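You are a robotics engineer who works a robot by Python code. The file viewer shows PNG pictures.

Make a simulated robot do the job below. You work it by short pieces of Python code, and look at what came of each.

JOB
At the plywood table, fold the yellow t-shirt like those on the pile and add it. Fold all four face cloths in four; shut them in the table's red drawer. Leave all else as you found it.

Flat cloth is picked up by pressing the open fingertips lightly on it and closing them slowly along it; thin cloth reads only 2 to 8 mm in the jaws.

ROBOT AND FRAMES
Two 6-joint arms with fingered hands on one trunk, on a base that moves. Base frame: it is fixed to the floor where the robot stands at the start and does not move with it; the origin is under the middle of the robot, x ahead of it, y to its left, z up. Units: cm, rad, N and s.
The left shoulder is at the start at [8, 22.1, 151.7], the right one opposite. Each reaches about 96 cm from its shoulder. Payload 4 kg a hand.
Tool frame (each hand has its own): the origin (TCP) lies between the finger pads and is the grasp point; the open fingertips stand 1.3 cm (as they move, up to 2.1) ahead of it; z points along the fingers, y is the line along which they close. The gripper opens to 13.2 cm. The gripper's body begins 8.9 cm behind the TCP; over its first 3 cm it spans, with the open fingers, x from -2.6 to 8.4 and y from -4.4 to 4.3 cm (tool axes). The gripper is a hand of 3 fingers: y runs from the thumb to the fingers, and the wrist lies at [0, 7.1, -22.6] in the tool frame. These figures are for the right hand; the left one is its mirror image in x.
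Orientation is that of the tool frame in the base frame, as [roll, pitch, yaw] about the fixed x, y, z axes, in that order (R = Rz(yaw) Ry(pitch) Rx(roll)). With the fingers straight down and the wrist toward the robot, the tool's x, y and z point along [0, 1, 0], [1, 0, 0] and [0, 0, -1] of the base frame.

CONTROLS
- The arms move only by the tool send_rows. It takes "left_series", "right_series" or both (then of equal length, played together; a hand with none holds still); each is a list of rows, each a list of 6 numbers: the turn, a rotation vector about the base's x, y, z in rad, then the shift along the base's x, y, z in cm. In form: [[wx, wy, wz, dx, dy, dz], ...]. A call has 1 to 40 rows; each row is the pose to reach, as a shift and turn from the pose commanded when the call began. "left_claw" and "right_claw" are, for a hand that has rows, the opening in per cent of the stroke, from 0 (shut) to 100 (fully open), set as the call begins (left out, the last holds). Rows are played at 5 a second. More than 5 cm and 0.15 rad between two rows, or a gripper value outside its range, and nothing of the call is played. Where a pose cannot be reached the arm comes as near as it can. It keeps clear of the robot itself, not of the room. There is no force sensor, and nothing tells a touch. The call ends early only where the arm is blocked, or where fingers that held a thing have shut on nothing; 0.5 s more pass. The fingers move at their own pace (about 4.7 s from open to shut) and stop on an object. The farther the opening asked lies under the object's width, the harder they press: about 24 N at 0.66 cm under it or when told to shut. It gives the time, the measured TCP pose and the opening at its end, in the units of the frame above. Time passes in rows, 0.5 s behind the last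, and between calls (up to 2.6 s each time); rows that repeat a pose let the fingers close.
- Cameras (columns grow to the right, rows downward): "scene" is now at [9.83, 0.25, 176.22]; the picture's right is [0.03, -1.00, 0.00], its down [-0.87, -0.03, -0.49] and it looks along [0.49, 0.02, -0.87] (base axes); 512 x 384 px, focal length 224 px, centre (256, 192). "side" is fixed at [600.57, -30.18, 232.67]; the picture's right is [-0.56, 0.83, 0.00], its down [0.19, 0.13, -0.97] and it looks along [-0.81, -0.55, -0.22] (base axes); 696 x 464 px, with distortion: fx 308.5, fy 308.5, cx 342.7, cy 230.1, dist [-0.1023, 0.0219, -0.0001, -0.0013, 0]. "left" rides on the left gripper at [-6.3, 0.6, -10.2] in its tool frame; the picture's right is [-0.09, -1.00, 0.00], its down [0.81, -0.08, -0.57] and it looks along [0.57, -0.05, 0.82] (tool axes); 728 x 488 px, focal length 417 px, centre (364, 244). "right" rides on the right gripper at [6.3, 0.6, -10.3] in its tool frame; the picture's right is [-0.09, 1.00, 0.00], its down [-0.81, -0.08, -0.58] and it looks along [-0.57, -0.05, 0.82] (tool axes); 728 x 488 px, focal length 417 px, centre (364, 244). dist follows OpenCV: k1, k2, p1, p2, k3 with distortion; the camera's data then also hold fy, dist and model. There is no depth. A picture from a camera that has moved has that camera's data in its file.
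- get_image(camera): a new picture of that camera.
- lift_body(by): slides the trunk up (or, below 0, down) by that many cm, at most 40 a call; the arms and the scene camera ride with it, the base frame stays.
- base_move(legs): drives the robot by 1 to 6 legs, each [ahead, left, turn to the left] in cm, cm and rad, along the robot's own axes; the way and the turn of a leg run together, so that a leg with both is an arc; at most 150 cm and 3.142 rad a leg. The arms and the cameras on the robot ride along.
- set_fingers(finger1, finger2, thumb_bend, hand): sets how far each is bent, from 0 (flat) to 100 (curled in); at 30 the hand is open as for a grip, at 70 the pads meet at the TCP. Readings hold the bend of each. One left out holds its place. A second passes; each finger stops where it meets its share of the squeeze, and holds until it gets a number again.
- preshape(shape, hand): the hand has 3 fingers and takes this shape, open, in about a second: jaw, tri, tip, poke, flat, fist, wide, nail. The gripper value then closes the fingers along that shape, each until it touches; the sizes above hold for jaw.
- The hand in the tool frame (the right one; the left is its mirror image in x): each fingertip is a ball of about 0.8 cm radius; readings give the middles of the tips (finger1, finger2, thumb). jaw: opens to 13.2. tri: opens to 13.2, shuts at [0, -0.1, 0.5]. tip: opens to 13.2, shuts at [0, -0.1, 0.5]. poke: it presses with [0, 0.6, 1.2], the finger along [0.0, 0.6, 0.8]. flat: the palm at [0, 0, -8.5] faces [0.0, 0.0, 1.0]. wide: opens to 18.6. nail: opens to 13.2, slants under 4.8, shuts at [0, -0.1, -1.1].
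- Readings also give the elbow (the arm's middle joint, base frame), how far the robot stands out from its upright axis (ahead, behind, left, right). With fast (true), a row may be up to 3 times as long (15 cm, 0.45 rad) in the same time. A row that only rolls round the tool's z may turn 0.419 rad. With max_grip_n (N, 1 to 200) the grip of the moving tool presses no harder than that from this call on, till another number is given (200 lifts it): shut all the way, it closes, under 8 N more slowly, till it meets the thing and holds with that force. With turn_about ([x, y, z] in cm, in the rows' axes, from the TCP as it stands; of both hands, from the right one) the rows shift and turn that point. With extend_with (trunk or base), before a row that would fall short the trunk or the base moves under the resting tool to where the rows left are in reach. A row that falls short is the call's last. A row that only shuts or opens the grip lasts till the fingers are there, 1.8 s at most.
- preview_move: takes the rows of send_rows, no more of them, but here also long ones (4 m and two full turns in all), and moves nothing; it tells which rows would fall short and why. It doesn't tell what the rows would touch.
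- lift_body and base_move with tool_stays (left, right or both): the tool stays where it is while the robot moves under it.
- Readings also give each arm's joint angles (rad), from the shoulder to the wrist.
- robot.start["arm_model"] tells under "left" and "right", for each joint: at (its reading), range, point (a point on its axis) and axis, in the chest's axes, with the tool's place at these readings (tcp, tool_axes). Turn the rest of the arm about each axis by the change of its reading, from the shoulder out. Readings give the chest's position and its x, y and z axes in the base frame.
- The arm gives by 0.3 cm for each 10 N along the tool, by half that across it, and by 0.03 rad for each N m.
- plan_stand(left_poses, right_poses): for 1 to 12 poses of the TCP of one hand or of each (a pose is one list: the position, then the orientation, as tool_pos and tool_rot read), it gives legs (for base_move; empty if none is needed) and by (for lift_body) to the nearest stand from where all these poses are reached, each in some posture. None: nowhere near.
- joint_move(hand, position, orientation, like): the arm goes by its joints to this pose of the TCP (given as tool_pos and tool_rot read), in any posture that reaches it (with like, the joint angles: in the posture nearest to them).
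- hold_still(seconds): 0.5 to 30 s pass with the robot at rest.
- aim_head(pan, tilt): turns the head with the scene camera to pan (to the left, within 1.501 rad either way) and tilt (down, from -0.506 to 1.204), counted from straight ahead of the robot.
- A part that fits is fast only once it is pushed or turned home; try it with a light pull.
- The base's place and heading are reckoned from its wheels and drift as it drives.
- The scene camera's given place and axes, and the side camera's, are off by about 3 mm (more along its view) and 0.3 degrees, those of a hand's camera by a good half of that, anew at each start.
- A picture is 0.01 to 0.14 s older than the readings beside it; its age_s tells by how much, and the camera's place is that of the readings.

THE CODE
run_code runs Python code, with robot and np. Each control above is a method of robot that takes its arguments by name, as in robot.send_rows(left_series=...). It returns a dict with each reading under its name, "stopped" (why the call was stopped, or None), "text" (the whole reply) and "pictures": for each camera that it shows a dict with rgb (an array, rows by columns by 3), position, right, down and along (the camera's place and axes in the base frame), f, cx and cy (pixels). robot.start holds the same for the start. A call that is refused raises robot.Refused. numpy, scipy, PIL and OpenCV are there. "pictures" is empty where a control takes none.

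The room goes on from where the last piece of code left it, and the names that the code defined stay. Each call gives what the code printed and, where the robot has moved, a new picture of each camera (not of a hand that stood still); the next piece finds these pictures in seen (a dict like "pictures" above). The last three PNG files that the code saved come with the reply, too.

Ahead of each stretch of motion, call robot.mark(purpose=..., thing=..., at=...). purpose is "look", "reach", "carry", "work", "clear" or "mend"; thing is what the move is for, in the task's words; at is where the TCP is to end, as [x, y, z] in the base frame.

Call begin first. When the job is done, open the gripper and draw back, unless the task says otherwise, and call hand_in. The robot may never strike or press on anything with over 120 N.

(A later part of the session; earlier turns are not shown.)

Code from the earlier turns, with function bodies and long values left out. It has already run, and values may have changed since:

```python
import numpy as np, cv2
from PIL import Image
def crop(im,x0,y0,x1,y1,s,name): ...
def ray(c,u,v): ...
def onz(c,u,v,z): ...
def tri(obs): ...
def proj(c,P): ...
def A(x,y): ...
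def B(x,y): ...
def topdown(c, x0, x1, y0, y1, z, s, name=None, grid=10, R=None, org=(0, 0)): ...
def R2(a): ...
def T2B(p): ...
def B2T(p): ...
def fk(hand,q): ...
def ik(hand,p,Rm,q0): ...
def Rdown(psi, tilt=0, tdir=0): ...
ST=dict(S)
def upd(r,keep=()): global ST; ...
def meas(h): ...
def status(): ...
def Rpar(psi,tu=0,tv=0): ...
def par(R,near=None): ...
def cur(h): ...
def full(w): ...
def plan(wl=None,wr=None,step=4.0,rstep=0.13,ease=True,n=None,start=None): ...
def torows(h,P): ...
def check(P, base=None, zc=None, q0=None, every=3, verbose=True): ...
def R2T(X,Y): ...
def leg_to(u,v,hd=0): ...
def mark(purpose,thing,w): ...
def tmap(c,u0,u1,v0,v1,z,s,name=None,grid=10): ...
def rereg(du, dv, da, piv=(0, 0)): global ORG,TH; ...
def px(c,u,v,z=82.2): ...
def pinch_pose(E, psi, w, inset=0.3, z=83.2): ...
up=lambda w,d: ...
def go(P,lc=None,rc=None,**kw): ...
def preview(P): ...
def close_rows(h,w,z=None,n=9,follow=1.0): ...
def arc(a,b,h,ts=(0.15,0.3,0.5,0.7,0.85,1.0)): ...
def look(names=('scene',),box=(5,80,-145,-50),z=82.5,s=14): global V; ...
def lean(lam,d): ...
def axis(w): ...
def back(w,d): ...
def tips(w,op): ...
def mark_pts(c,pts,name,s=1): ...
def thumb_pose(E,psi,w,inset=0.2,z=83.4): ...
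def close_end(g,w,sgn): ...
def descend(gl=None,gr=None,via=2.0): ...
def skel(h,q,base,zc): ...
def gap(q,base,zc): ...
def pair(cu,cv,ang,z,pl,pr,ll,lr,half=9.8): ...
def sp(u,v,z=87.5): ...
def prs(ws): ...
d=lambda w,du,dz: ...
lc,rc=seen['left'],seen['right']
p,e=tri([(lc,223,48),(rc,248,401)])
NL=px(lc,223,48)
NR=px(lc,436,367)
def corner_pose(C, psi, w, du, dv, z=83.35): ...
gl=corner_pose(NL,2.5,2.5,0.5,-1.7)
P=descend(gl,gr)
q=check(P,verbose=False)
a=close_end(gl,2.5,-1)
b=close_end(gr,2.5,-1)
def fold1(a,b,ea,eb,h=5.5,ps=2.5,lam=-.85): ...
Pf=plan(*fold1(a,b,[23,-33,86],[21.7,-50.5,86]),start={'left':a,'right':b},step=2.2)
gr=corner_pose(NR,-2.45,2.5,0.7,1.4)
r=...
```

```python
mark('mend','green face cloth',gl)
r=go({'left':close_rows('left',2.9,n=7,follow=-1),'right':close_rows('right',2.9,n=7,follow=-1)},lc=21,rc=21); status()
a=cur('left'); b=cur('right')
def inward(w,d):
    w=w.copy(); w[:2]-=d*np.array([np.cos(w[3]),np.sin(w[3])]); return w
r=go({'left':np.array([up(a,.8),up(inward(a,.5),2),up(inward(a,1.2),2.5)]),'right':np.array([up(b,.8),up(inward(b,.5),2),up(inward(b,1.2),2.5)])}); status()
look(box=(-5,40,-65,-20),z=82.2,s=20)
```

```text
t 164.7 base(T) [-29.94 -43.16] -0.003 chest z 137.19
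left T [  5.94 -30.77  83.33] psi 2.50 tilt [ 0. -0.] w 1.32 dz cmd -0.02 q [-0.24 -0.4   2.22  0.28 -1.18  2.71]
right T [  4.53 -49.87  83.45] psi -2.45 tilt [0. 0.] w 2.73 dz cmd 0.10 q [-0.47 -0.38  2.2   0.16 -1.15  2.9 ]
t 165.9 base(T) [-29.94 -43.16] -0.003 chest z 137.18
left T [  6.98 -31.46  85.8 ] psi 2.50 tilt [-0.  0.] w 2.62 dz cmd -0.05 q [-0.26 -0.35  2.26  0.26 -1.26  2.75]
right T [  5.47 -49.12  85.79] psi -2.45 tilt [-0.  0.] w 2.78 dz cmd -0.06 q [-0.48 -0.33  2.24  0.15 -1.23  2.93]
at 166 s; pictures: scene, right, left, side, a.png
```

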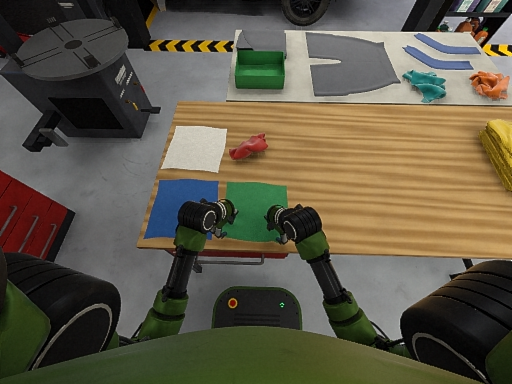

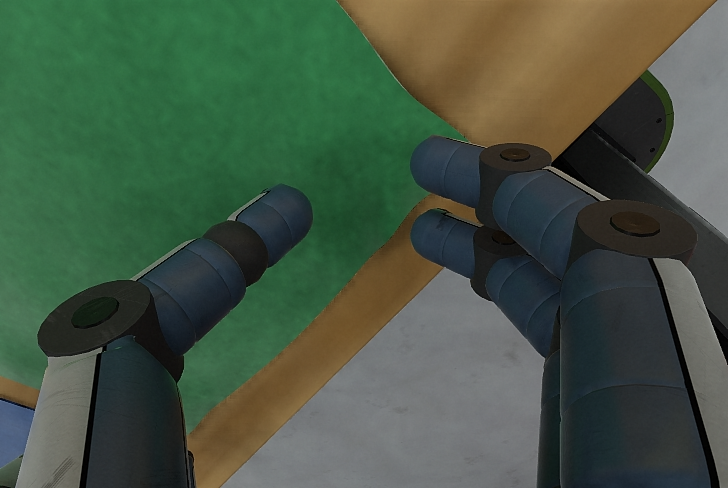

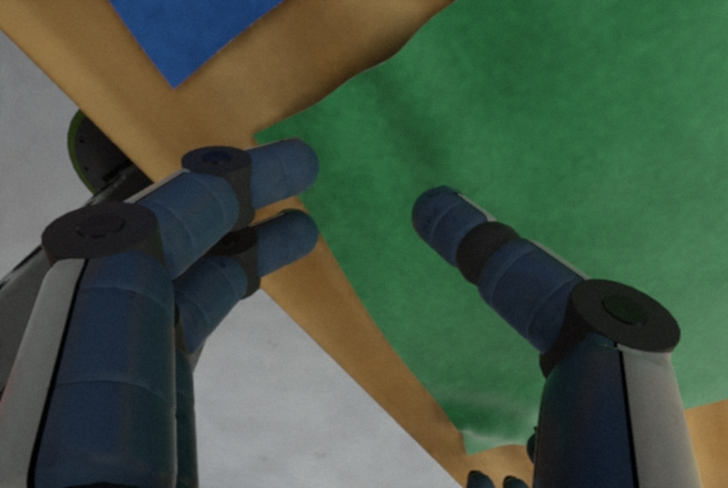

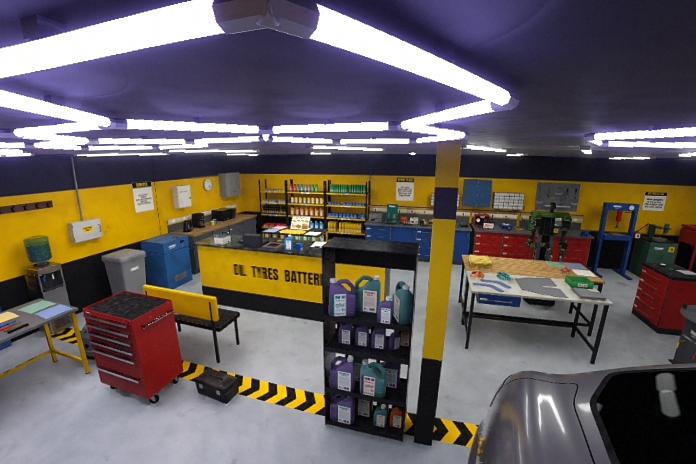

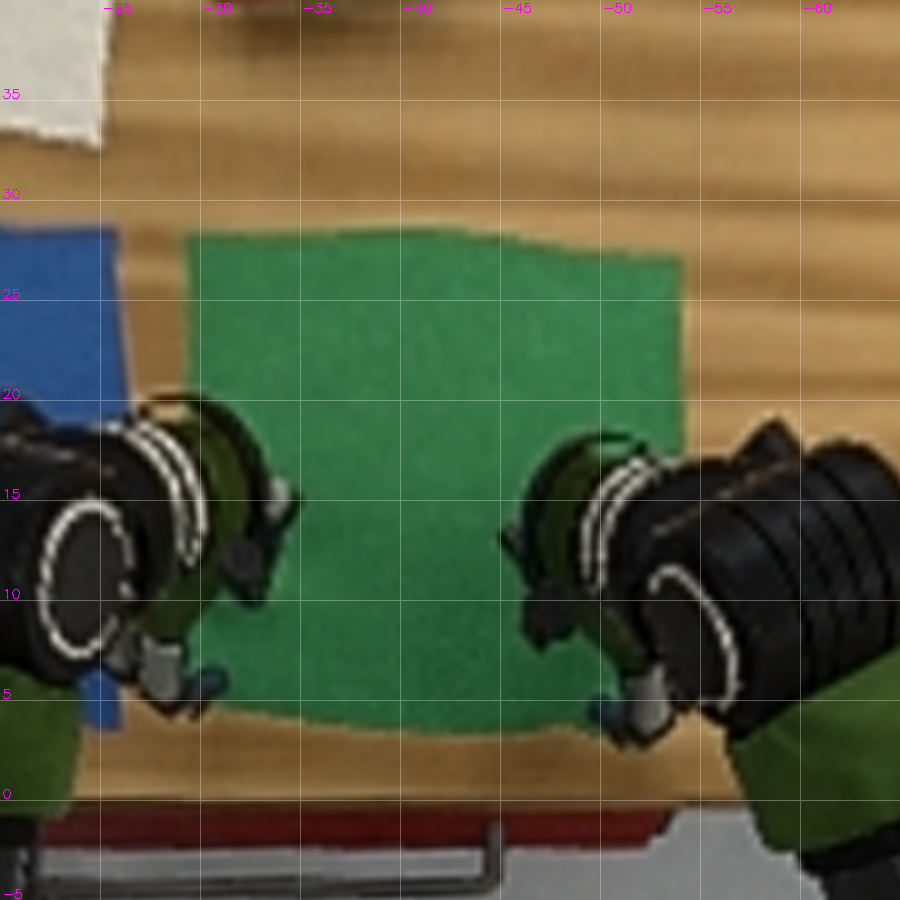

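```python
lc,rc=seen['left'],seen['right']
NL=px(lc,256,134); NR=px(lc,467,455); print(NL,NR,px(rc,472,140),px(rc,425,195))
gl=corner_pose(NL,2.5,4.5,1.0,-1.7,z=83.3); gr=corner_pose(NR,-2.45,4.5,1.2,1.5,z=83.3); print(tips(gl,4.5),tips(gr,4.5))
P={h:np.array([up(g_,z) for z in (2.3,2.0,1.6,1.1,.5,0)]) for h,g_ in (('left',gl),('right',gr))}
for h in P: P[h][0,:2]=(P[h][0,:2]+cur(h)[:2])/2
mark('reach','green face cloth',gl)
if preview(P): r=go(P,lc=34,rc=34)
status()
if not r['bad']:
    r=go({'left':close_rows('left',4.5,n=10,follow=1),'right':close_rows('right',4.5,n=10,follow=1)},lc=0,rc=0); status()
def held(h):
    t=np.array(ST[h+'_fingertips']); return np.linalg.norm(t[:2]-t[2],axis=1)-1.6
print(held('left'),held('right'))
```

```text
[  4.55 -28.48  82.2 ] [  2.25 -51.64  82.2 ] [  3.02 -52.    82.2 ] [  3.   -49.42  82.2 ]
[[  4.83 -31.14  82.8 ]
 [  6.27 -29.22  82.8 ]
 [ 10.52 -33.89  82.88]] [[  4.21 -51.06  82.8 ]
 [  2.68 -49.22  82.8 ]
 [  8.22 -46.19  82.88]]
every row is in reach
t 167.7 base(T) [-29.94 -43.16] -0.003 chest z 137.21
left T [  7.93 -32.05  83.51] psi 2.50 tilt [-0.  0.] w 4.46 dz cmd 0.21 q [-0.27 -0.33  2.17  0.26 -1.2   2.75]
right T [  5.76 -48.12  83.53] psi -2.45 tilt [0. 0.] w 4.37 dz cmd 0.23 q [-0.51 -0.32  2.17  0.13 -1.16  2.95]
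t 170.4 base(T) [-29.94 -43.16] -0.003 chest z 137.18
left T [  9.6  -33.36  83.57] psi 2.50 tilt [ 0. -0.] w 0.0 dz cmd 0.27 q [-0.29 -0.28  2.13  0.24 -1.2   2.78]
right T [  7.39 -46.73  83.53] psi -2.45 tilt [0.   0.01] w 0.0 dz cmd 0.23 q [-0.52 -0.26  2.12  0.12 -1.17  2.96]
[0.54 0.31] [0.26 0.14]
at 170 s; pictures: scene, right, left, side
```

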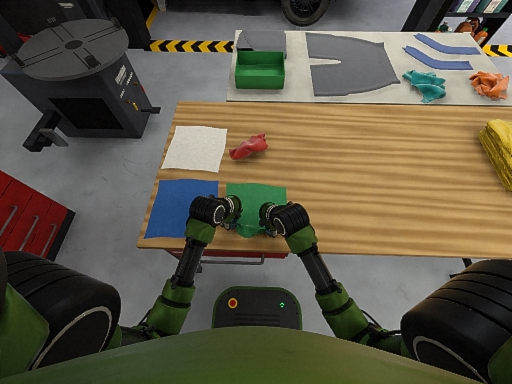

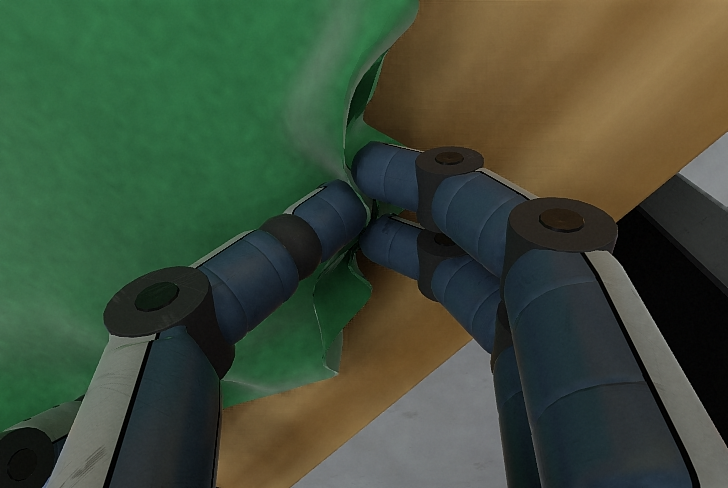

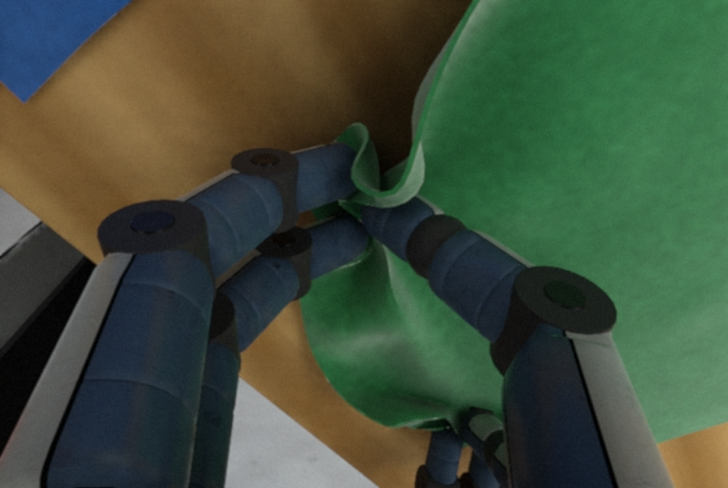

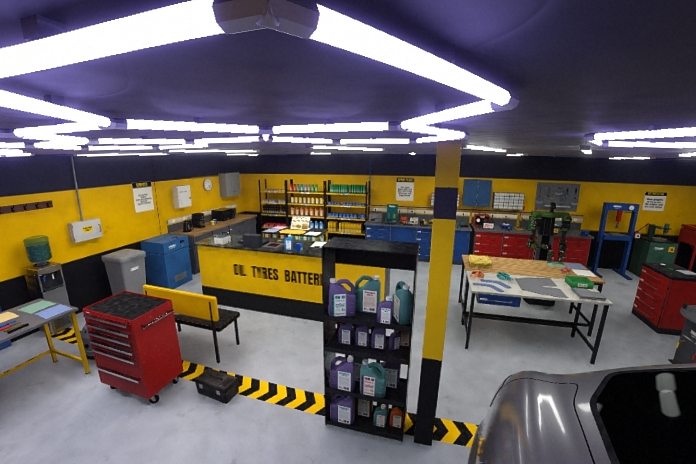

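```python
a=cur('left'); b=cur('right'); A0,B0=a.copy(),b.copy()
wl=[[a[0]+.7,a[1],85.8,2.5,-.05,0],[a[0]+3,a[1]-.1,88.3,2.5,-.25,0]]
wr=[[b[0]+.7,b[1]-.1,85.8,-2.42,-.05,0],[b[0]+3,b[1]-.4,88.3,-2.42,-.25,0]]
P=plan(wl,wr,step=2); mark('work','green face cloth',[21.5,-34,85.5])
if preview(P): r=go(P)
status(); print(held('left'),held('right')); look(box=(-5,40,-65,-20),z=82.2,s=20)
```

```text
every row is in reach
t 172.3 base(T) [-29.94 -43.16] -0.003 chest z 137.19
left T [ 12.7  -33.41  88.28] psi 2.50 tilt [-0.25 -0.  ] w 0.0 dz cmd -0.02 q [-0.23 -0.01  2.04  0.31 -1.61  2.86]
right T [ 10.44 -47.15  88.27] psi -2.42 tilt [-0.25 -0.  ] w 0.0 dz cmd -0.03 q [-0.39 -0.02  2.05  0.28 -1.58  2.94]
[0.03 0.06] [0.26 0.07]
at 172 s; pictures: scene, right, left, side, a.png
```

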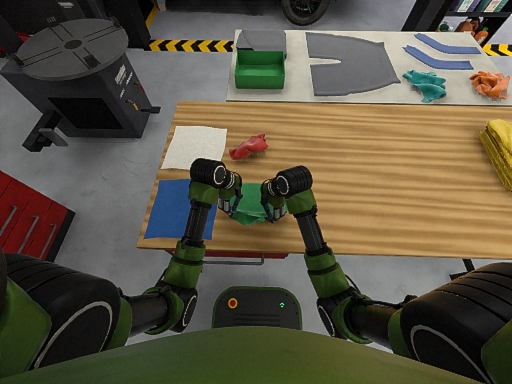

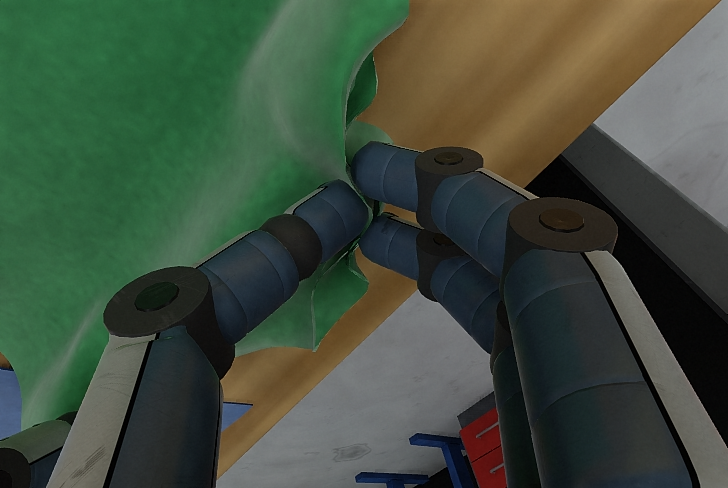

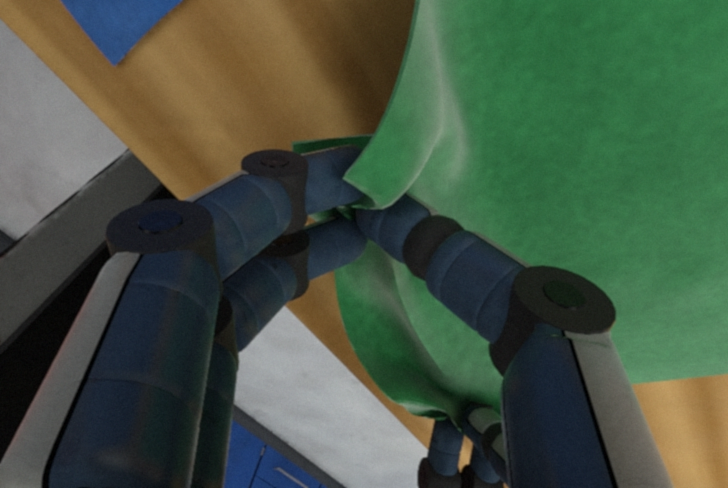

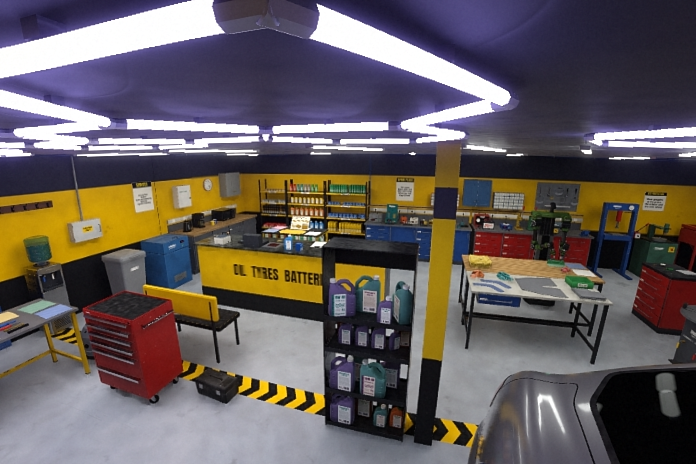

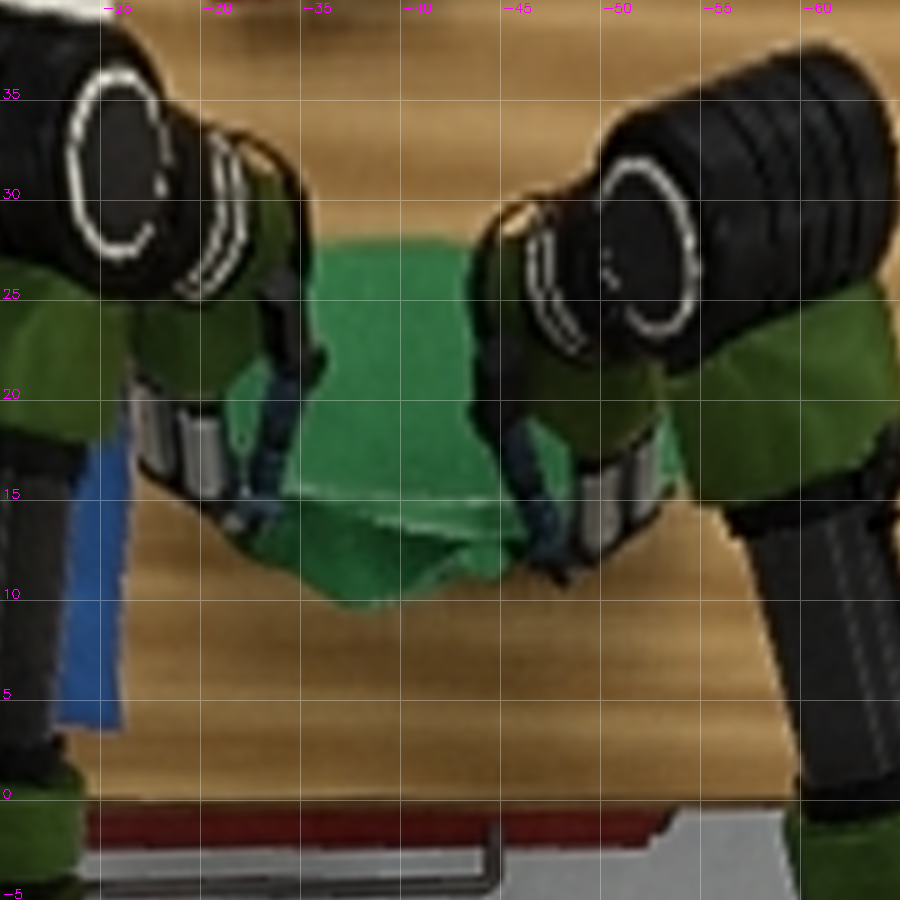

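```python
wl=[[16.5,-33.8,89,2.52,-.55,0],[20,-34.1,87.3,2.55,-.85,0],[20.8,-34.2,85.5,2.55,-.95,0]]
wr=[[14.8,-47.7,89,-2.43,-.55,0],[18.7,-48.1,87.3,-2.47,-.85,0],[19.6,-48.3,85.5,-2.48,-.95,0]]
P=plan(wl,wr,step=2); check(P,verbose=False)
if preview(P): r=go(P)
status(); print(held('left'),held('right')); look(box=(-5,40,-65,-20),z=82.2,s=20)
```

```text
left n 8 worst 0.00 margin 0.04 maxdq 0.24 elbow z 100
right n 8 worst 0.00 margin 0.02 maxdq 0.24 elbow z 100
every row is in reach
t 174.5 base(T) [-29.94 -43.16] -0.003 chest z 137.19
left T [ 20.75 -34.24  85.47] psi 2.55 tilt [-0.95  0.  ] w 0.0 dz cmd -0.03 q [-0.16  0.6   0.94  0.43 -1.8   2.93]
right T [ 19.64 -48.25  85.38] psi -2.48 tilt [-0.95  0.  ] w 0.0 dz cmd -0.12 q [-0.22  0.59  0.96  0.48 -1.78  2.94]
[0.03 0.06] [0.26 0.07]
at 175 s; pictures: scene, right, left, side, a.png
```

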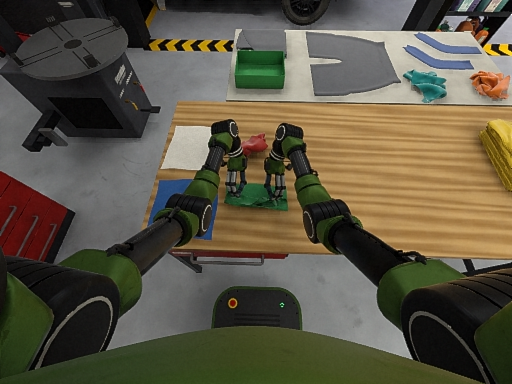

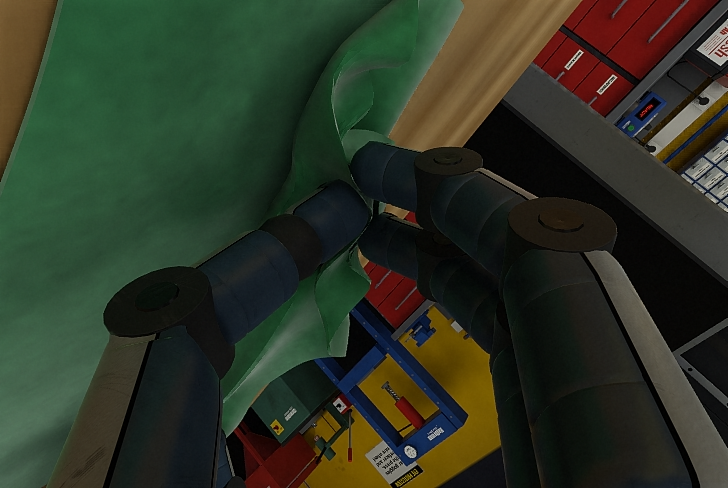

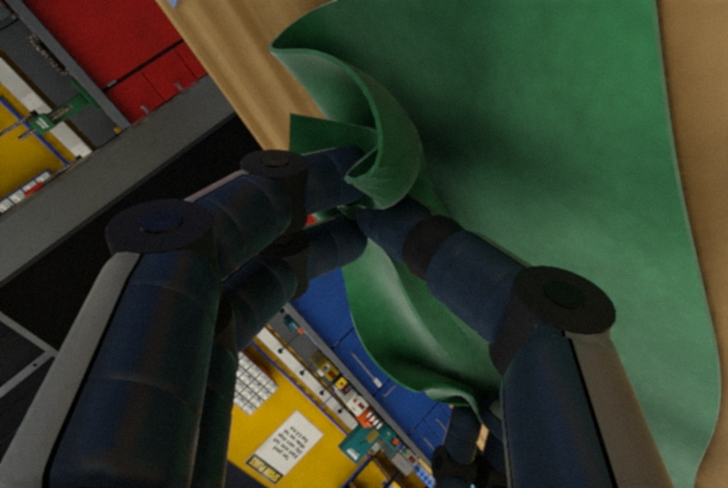

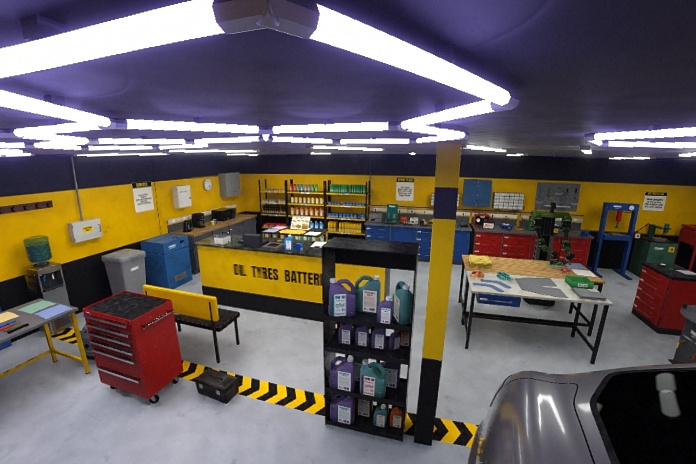

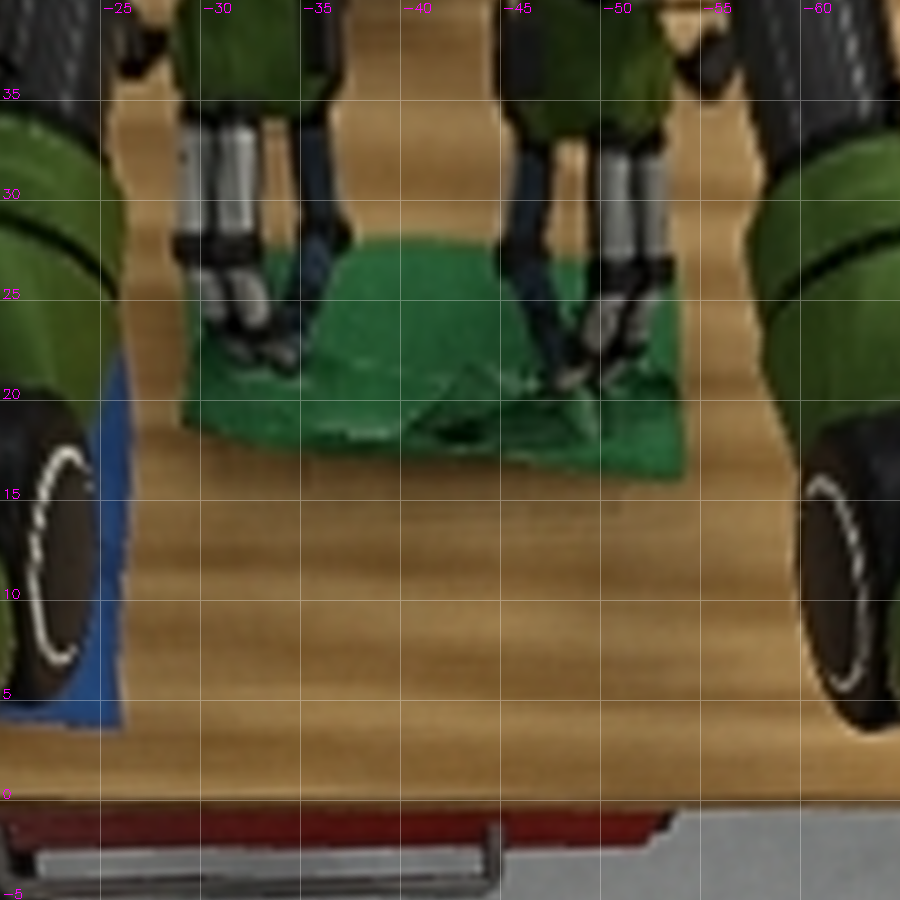

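```python
wl=[[17,-33.8,88.5,2.52,-.6,0],[12,-33.4,88,2.5,-.2,0],up(A0,1.2)+[-.3,.2,0,0,0,0]]
wr=[[15.3,-47.7,88.5,-2.43,-.6,0],[9.8,-47.1,88,-2.42,-.2,0],up(B0,1.2)+[-.3,-.2,0,0.02,0,0]]
P=plan(wl,wr,step=2.5); mark('mend','green face cloth',A0)
P={h:np.vstack([A,up(A[-1],-.6),up(A[-1],-1.05)]) for h,A in P.items()}
if preview(P): r=go(P)
if not r['bad']:
    r=go({'left':close_rows('left',4.5,n=10,follow=-1),'right':close_rows('right',4.5,n=10,follow=-1)},lc=36,rc=36); status()
    a=cur('left'); b=cur('right')
    r=go(plan([up(a,2),[13,-32,88.5,2.6]],[up(b,2),[12,-49,88.5,-2.5]],step=3),lc=42,rc=42)
status(); look(box=(-5,40,-65,-20),z=82.2,s=20)
```

```text
every row is in reach
t 180.1 base(T) [-29.94 -43.16] -0.003 chest z 137.19
left T [  7.71 -31.88  83.53] psi 2.50 tilt [-0.  0.] w 4.7 dz cmd 0.08 q [-0.27 -0.34  2.18  0.25 -1.19  2.75]
right T [  5.52 -48.36  83.45] psi -2.43 tilt [ 0. -0.] w 2.75 dz cmd 0.00 q [-0.5  -0.33  2.17  0.15 -1.16  2.92]
t 181.8 base(T) [-29.94 -43.16] -0.003 chest z 137.19
left T [ 12.91 -31.98  88.42] psi 2.60 tilt [-0. -0.] w 5.54 dz cmd -0.08 q [-0.25 -0.17  2.19  0.2  -1.35  2.87]
right T [ 11.98 -48.96  88.43] psi -2.50 tilt [-0.  0.] w 5.48 dz cmd -0.07 q [-0.4  -0.14  2.17  0.17 -1.34  2.92]
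at 182 s; pictures: scene, right, left, side, a.png
```

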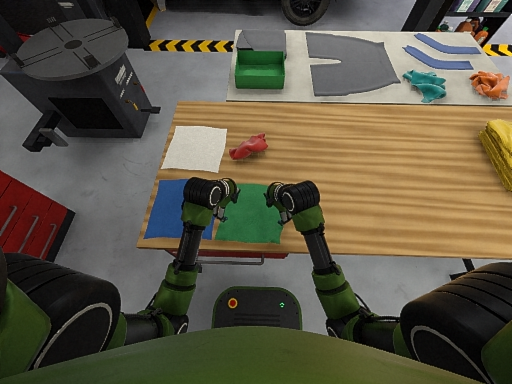

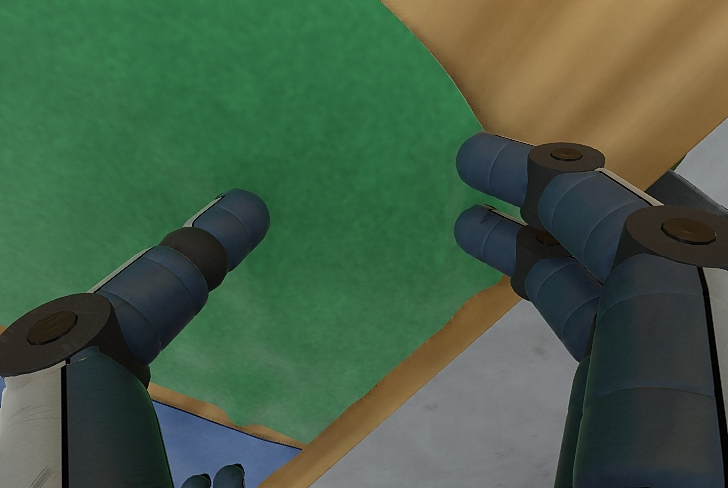

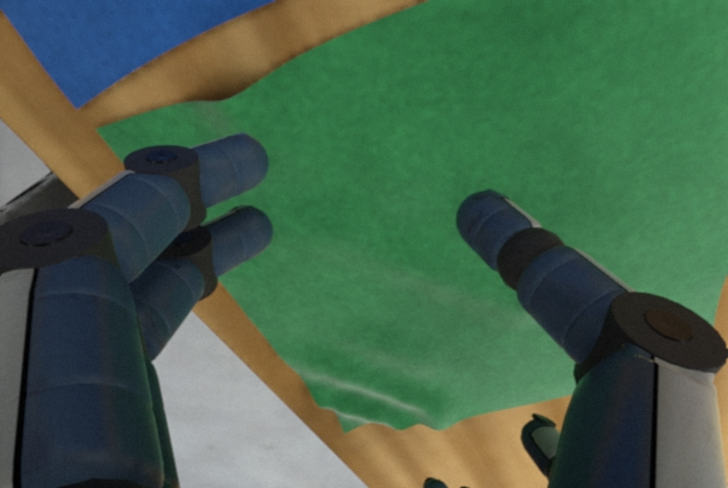

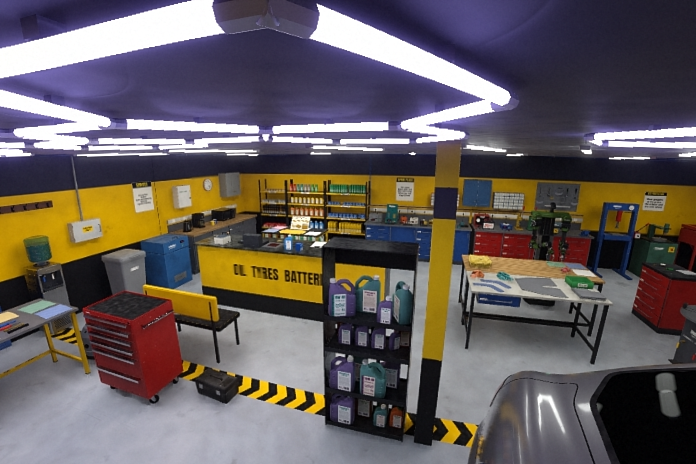

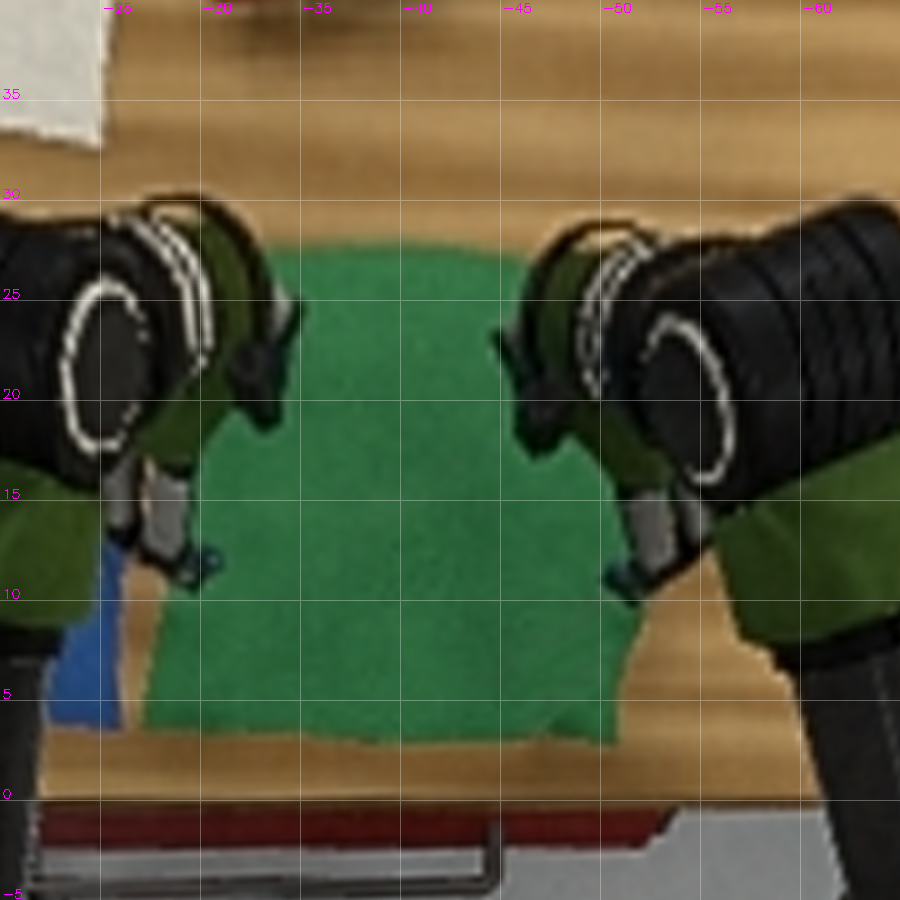

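```python
gl=np.array([15.25,-31.7,83.3,2.66,0,0]); gr=np.array([14.15,-48.6,83.3,-2.55,0,0]); print(tips(gl,5.5),tips(gr,5.5))
P=descend(gl,gr); q=check(P,verbose=False)
mark('reach','green face cloth',gl)
if preview(P): r=go(P)
status()
if not r['bad']:
    r=go({'left':close_rows('left',5.5,n=11,follow=0),'right':close_rows('right',5.5,n=11,follow=0)},lc=0,rc=0); status()
print(held('left'),held('right'))
```

```text
[[ 11.5  -31.1   82.8 ]
 [ 12.62 -28.97  82.8 ]
 [ 18.44 -33.37  82.88]] [[ 11.83 -51.6   82.8 ]
 [ 10.49 -49.61  82.8 ]
 [ 17.14 -46.59  82.88]]
left n 5 worst 0.00 margin 0.11 maxdq 0.06 elbow z 100
right n 5 worst 0.00 margin 0.05 maxdq 0.06 elbow z 100
every row is in reach
t 183.2 base(T) [-29.94 -43.16] -0.003 chest z 137.22
left T [ 15.2  -31.73  83.49] psi 2.66 tilt [-0. -0.] w 5.54 dz cmd 0.19 q [-0.23 -0.15  2.02  0.17 -1.2   2.89]
right T [ 14.14 -48.54  83.5 ] psi -2.54 tilt [0. 0.] w 5.48 dz cmd 0.20 q [-0.39 -0.12  2.    0.14 -1.19  2.93]
t 188.7 base(T) [-29.94 -43.16] -0.003 chest z 137.19
left T [ 15.22 -31.75  83.31] psi 2.66 tilt [-0. -0.] w 0.57 dz cmd 0.01 q [-0.23 -0.15  2.02  0.17 -1.19  2.88]
right T [ 14.12 -48.49  83.33] psi -2.55 tilt [0. 0.] w 0.59 dz cmd 0.03 q [-0.39 -0.13  2.    0.14 -1.18  2.93]
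[0.01 0.16] [0.26 0.25]
at 189 s; pictures: scene, right, left, side
```

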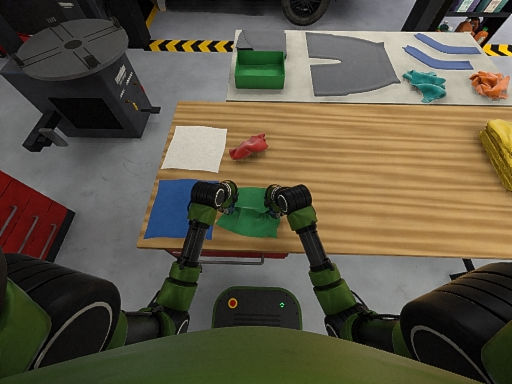

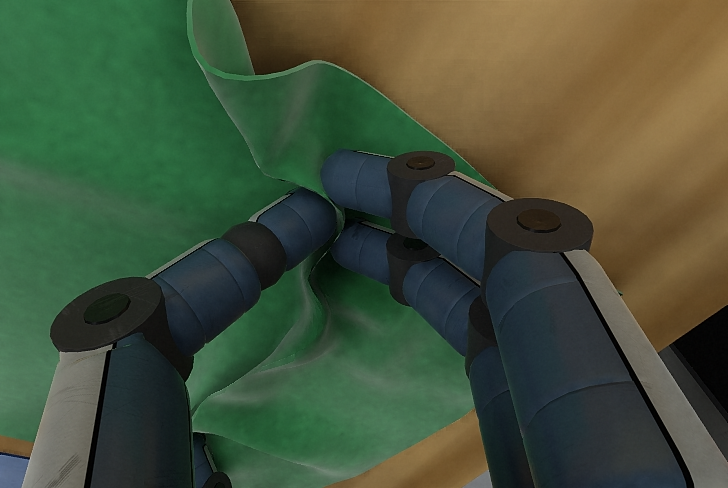

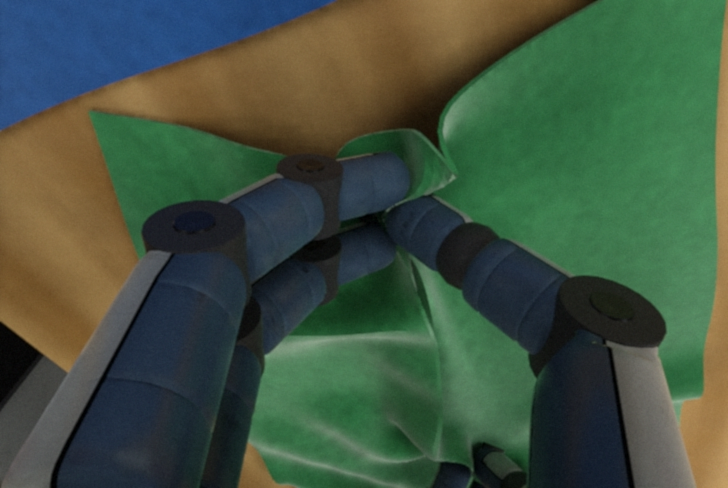

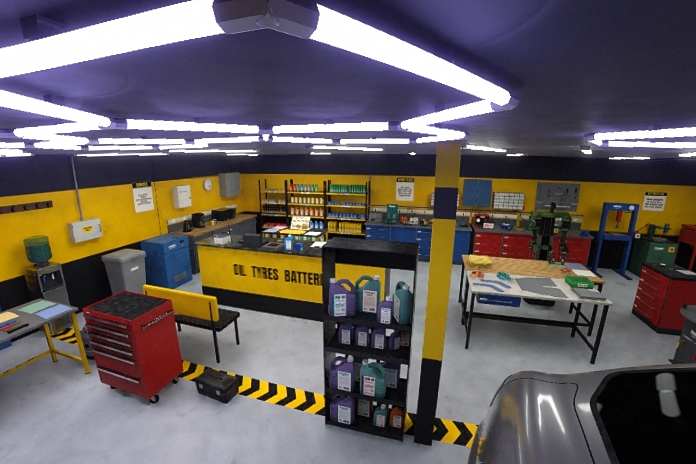

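```python
wl=[[15,-32,87,2.63,-.05,0],[14.5,-33,95,2.55,-.15,0]]; wr=[[14.3,-49.3,87,-2.53,-.05,0],[14.5,-51,95,-2.5,-.15,0]]
P=plan(wl,wr,step=2.5); check(P,verbose=False); mark('work','green face cloth',wl[-1])
if preview(P): r=go(P)
status(); print(held('left'),held('right'))
crop(robot.get_image(camera='scene')['pictures']['scene']['rgb'],195,160,315,260,9,'a.png')
```

```text
left n 7 worst 0.00 margin 0.09 maxdq 0.11 elbow z 100
right n 7 worst 0.00 margin 0.07 maxdq 0.11 elbow z 100
every row is in reach
t 190.7 base(T) [-29.94 -43.16] -0.003 chest z 137.18
left T [ 14.45 -33.24  94.93] psi 2.55 tilt [-0.15 -0.  ] w 0.57 dz cmd -0.07 q [-0.23  0.05  2.19  0.26 -1.71  2.92]
right T [ 14.43 -50.76  94.99] psi -2.49 tilt [-0.15  0.  ] w 0.59 dz cmd -0.01 q [-0.29  0.07  2.17  0.27 -1.7   2.92]
[0.03 0.18] [0.31 0.21]
at 191 s; pictures: scene, right, left, side, a.png
```

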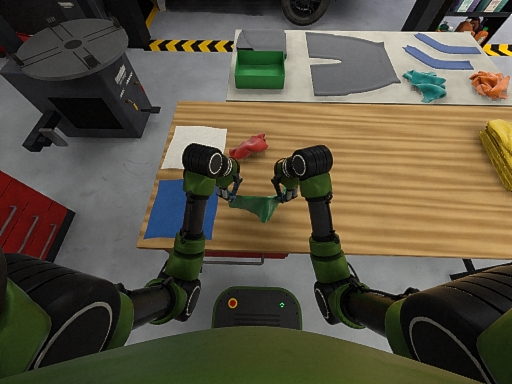

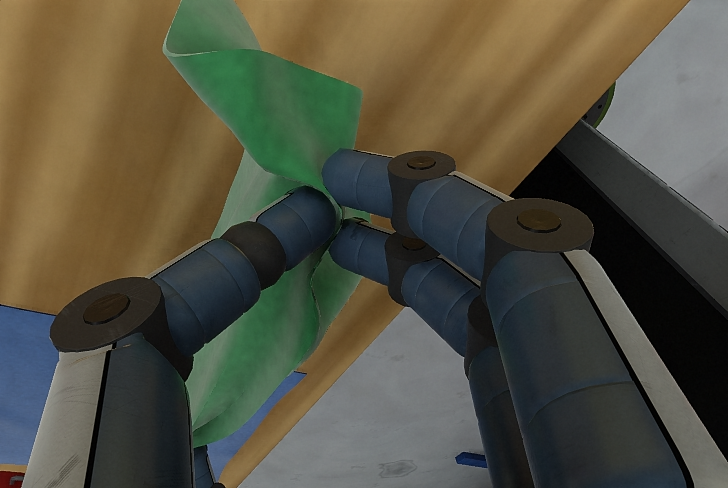

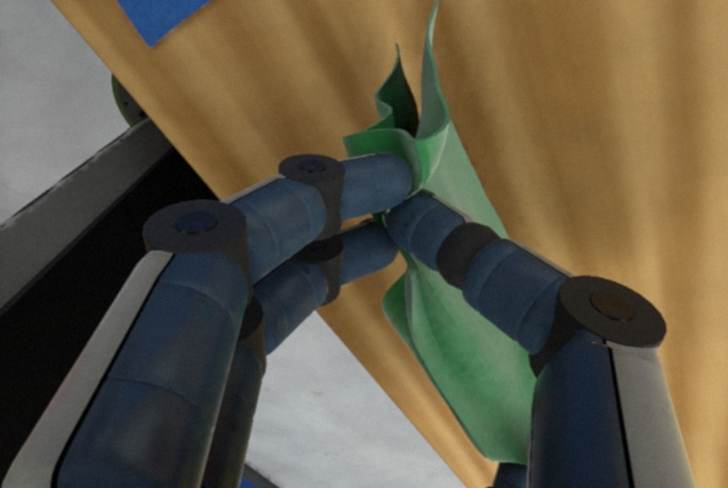

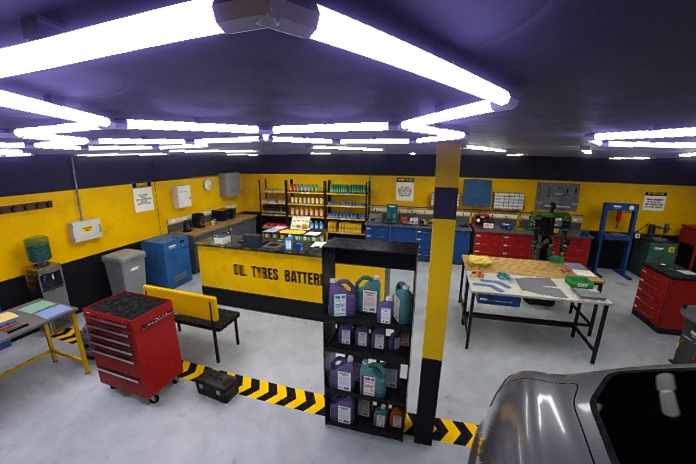

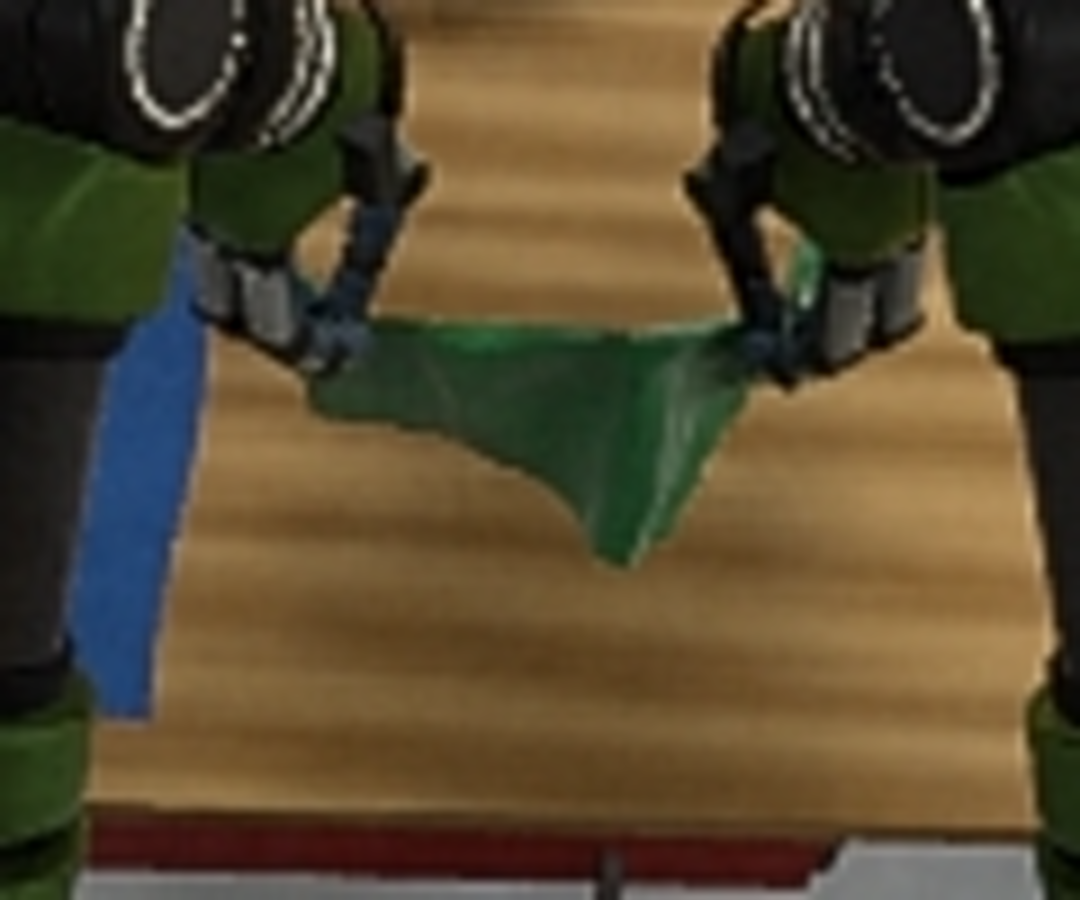

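```python
wl=[[14,-33.3,94,2.52,-.55,0],[16,-33.3,91.5,2.56,-.85,0],[21,-33.3,87,2.6,-.95,0],[25,-33.3,85.3,2.62,-.95,0]]
wr=[[14,-50.6,94,-2.48,-.55,0],[16,-50.6,91.5,-2.53,-.85,0],[21,-50.6,87,-2.58,-.95,0],[25,-50.6,85.3,-2.6,-.95,0]]
P=plan(wl,wr,step=2); check(P,every=2); preview(P)
```

```text
l 0 [ 14.37 -33.05  94.99   2.54  -0.19   0.  ] [-0.22  0.07  2.17  0.28 -1.75  2.92] e 0.00 m 0.08
l 2 [ 14.03 -33.24  94.58   2.52  -0.39   0.  ] [-0.2   0.16  2.03  0.35 -1.89  2.97] e 0.00 m 0.04
l 4 [ 14.17 -33.3   93.6    2.52  -0.63   0.  ] [-0.17  0.27  1.8   0.42 -1.99  3.  ] e 0.48 m 0.00
l 6 [ 16.01 -33.3   91.49   2.56  -0.85   0.  ] [-0.15  0.4   1.47  0.44 -2.01  3.  ] e 1.23 m 0.00
l 8 [ 18.59 -33.3   88.84   2.58  -0.93   0.  ] [-0.15  0.5   1.21  0.42 -1.93  3.  ] e 0.25 m 0.00
l 10 [ 21.58 -33.3   86.68   2.6   -0.95   0.  ] [-0.14  0.61  0.95  0.39 -1.82  2.96] e 0.00 m 0.04
l 12 [ 24.41 -33.3   85.48   2.62  -0.95   0.  ] [-0.14  0.75  0.67  0.37 -1.69  2.91] e 0.00 m 0.09
l 13 [ 25.   -33.3   85.3    2.62  -0.95   0.  ] [-0.14  0.79  0.59  0.37 -1.65  2.9 ] e 0.00 m 0.10
left n 14 worst 1.23 margin 0.00 maxdq 0.18 elbow z 100
r 0 [ 14.37 -50.94  94.99  -2.49  -0.19   0.  ] [-0.28  0.09  2.14  0.28 -1.74  2.93] e 0.00 m 0.07
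r 2 [ 14.03 -50.68  94.58  -2.48  -0.39   0.  ] [-0.26  0.18  2.    0.36 -1.87  2.98] e 0.00 m 0.02
r 4 [ 14.17 -50.6   93.6   -2.49  -0.63   0.  ] [-0.22  0.28  1.77  0.44 -1.97  3.  ] e 1.00 m 0.00
r 6 [ 16.01 -50.6   91.49  -2.53  -0.85   0.  ] [-0.2   0.42  1.43  0.46 -1.98  3.  ] e 1.83 m 0.00
r 8 [ 18.59 -50.6   88.84  -2.56  -0.93   0.  ] [-0.19  0.52  1.16  0.44 -1.9   3.  ] e 0.84 m 0.00
r 10 [ 21.58 -50.6   86.68  -2.58  -0.95   0.  ] [-0.19  0.64  0.91  0.41 -1.79  2.98] e 0.00 m 0.02
r 12 [ 24.41 -50.6   85.48  -2.6   -0.95   0.  ] [-0.18  0.79  0.6   0.39 -1.64  2.92] e 0.00 m 0.08
r 13 [ 25.   -50.6   85.3   -2.6   -0.95   0.  ] [-0.18  0.84  0.5   0.39 -1.6   2.9 ] e 0.00 m 0.10
right n 14 worst 1.83 margin 0.00 maxdq 0.19 elbow z 100
left hand would fall short: row 6, 7, 8 (row 6: joint 5, 6 at its end (1 is at the shoulder); short by 1.0 cm and 0.122 rad; another posture of the arm reaches the last pose; with extend_with the robot looks for a place from which the rows are in reach)
right hand would fall short: row 5, 6, 7, 8, 9 (row 5: joint 6 at its end (1 is at the shoulder); short by 0.2 cm and 0.07 rad; another posture of the arm reaches the last pose; with extend_with the robot looks for a place from which the rows are in reach)
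at 193 s; pictures: scene, side
```

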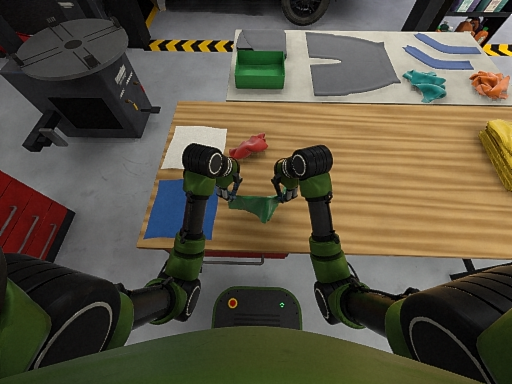

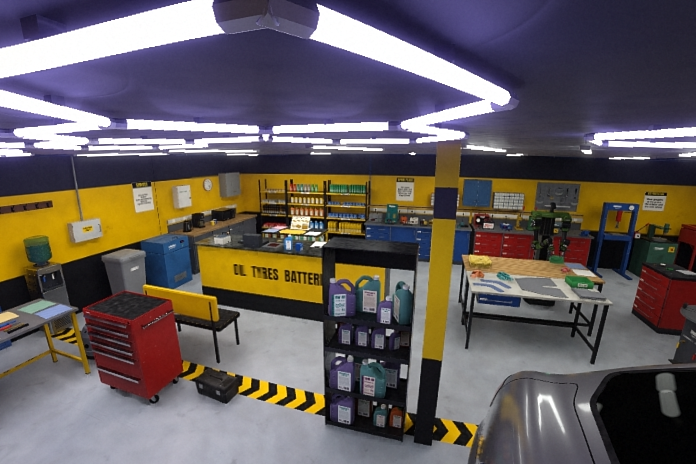

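```python
wl=[[14.5,-33.3,94,2.48,-.5,0],[17,-33.3,91.3,2.5,-.78,0],[21.5,-33.3,87,2.57,-.92,0],[25,-33.3,85.3,2.62,-.95,0]]
wr=[[14.5,-50.6,94,-2.43,-.5,0],[17,-50.6,91.3,-2.45,-.78,0],[21.5,-50.6,87,-2.53,-.92,0],[25,-50.6,85.3,-2.6,-.95,0]]
P=plan(wl,wr,step=2); check(P,verbose=False); mark('work','green face cloth',wl[-1])
if preview(P): r=go(P)
status(); look(box=(-5,40,-65,-20),z=82.2,s=20)
```

```text
left n 13 worst 0.00 margin 0.02 maxdq 0.18 elbow z 100
right n 13 worst 0.00 margin 0.01 maxdq 0.19 elbow z 100
every row is in reach
t 195.8 base(T) [-29.94 -43.16] -0.003 chest z 137.18
left T [ 25.05 -33.39  85.22] psi 2.62 tilt [-0.95 -0.  ] w 0.57 dz cmd -0.08 q [-0.14  0.79  0.6   0.37 -1.65  2.9 ]
right T [ 25.08 -50.48  85.21] psi -2.60 tilt [-0.95 -0.  ] w 0.57 dz cmd -0.09 q [-0.18  0.83  0.51  0.39 -1.61  2.9 ]
at 196 s; pictures: scene, right, left, side, a.png
```

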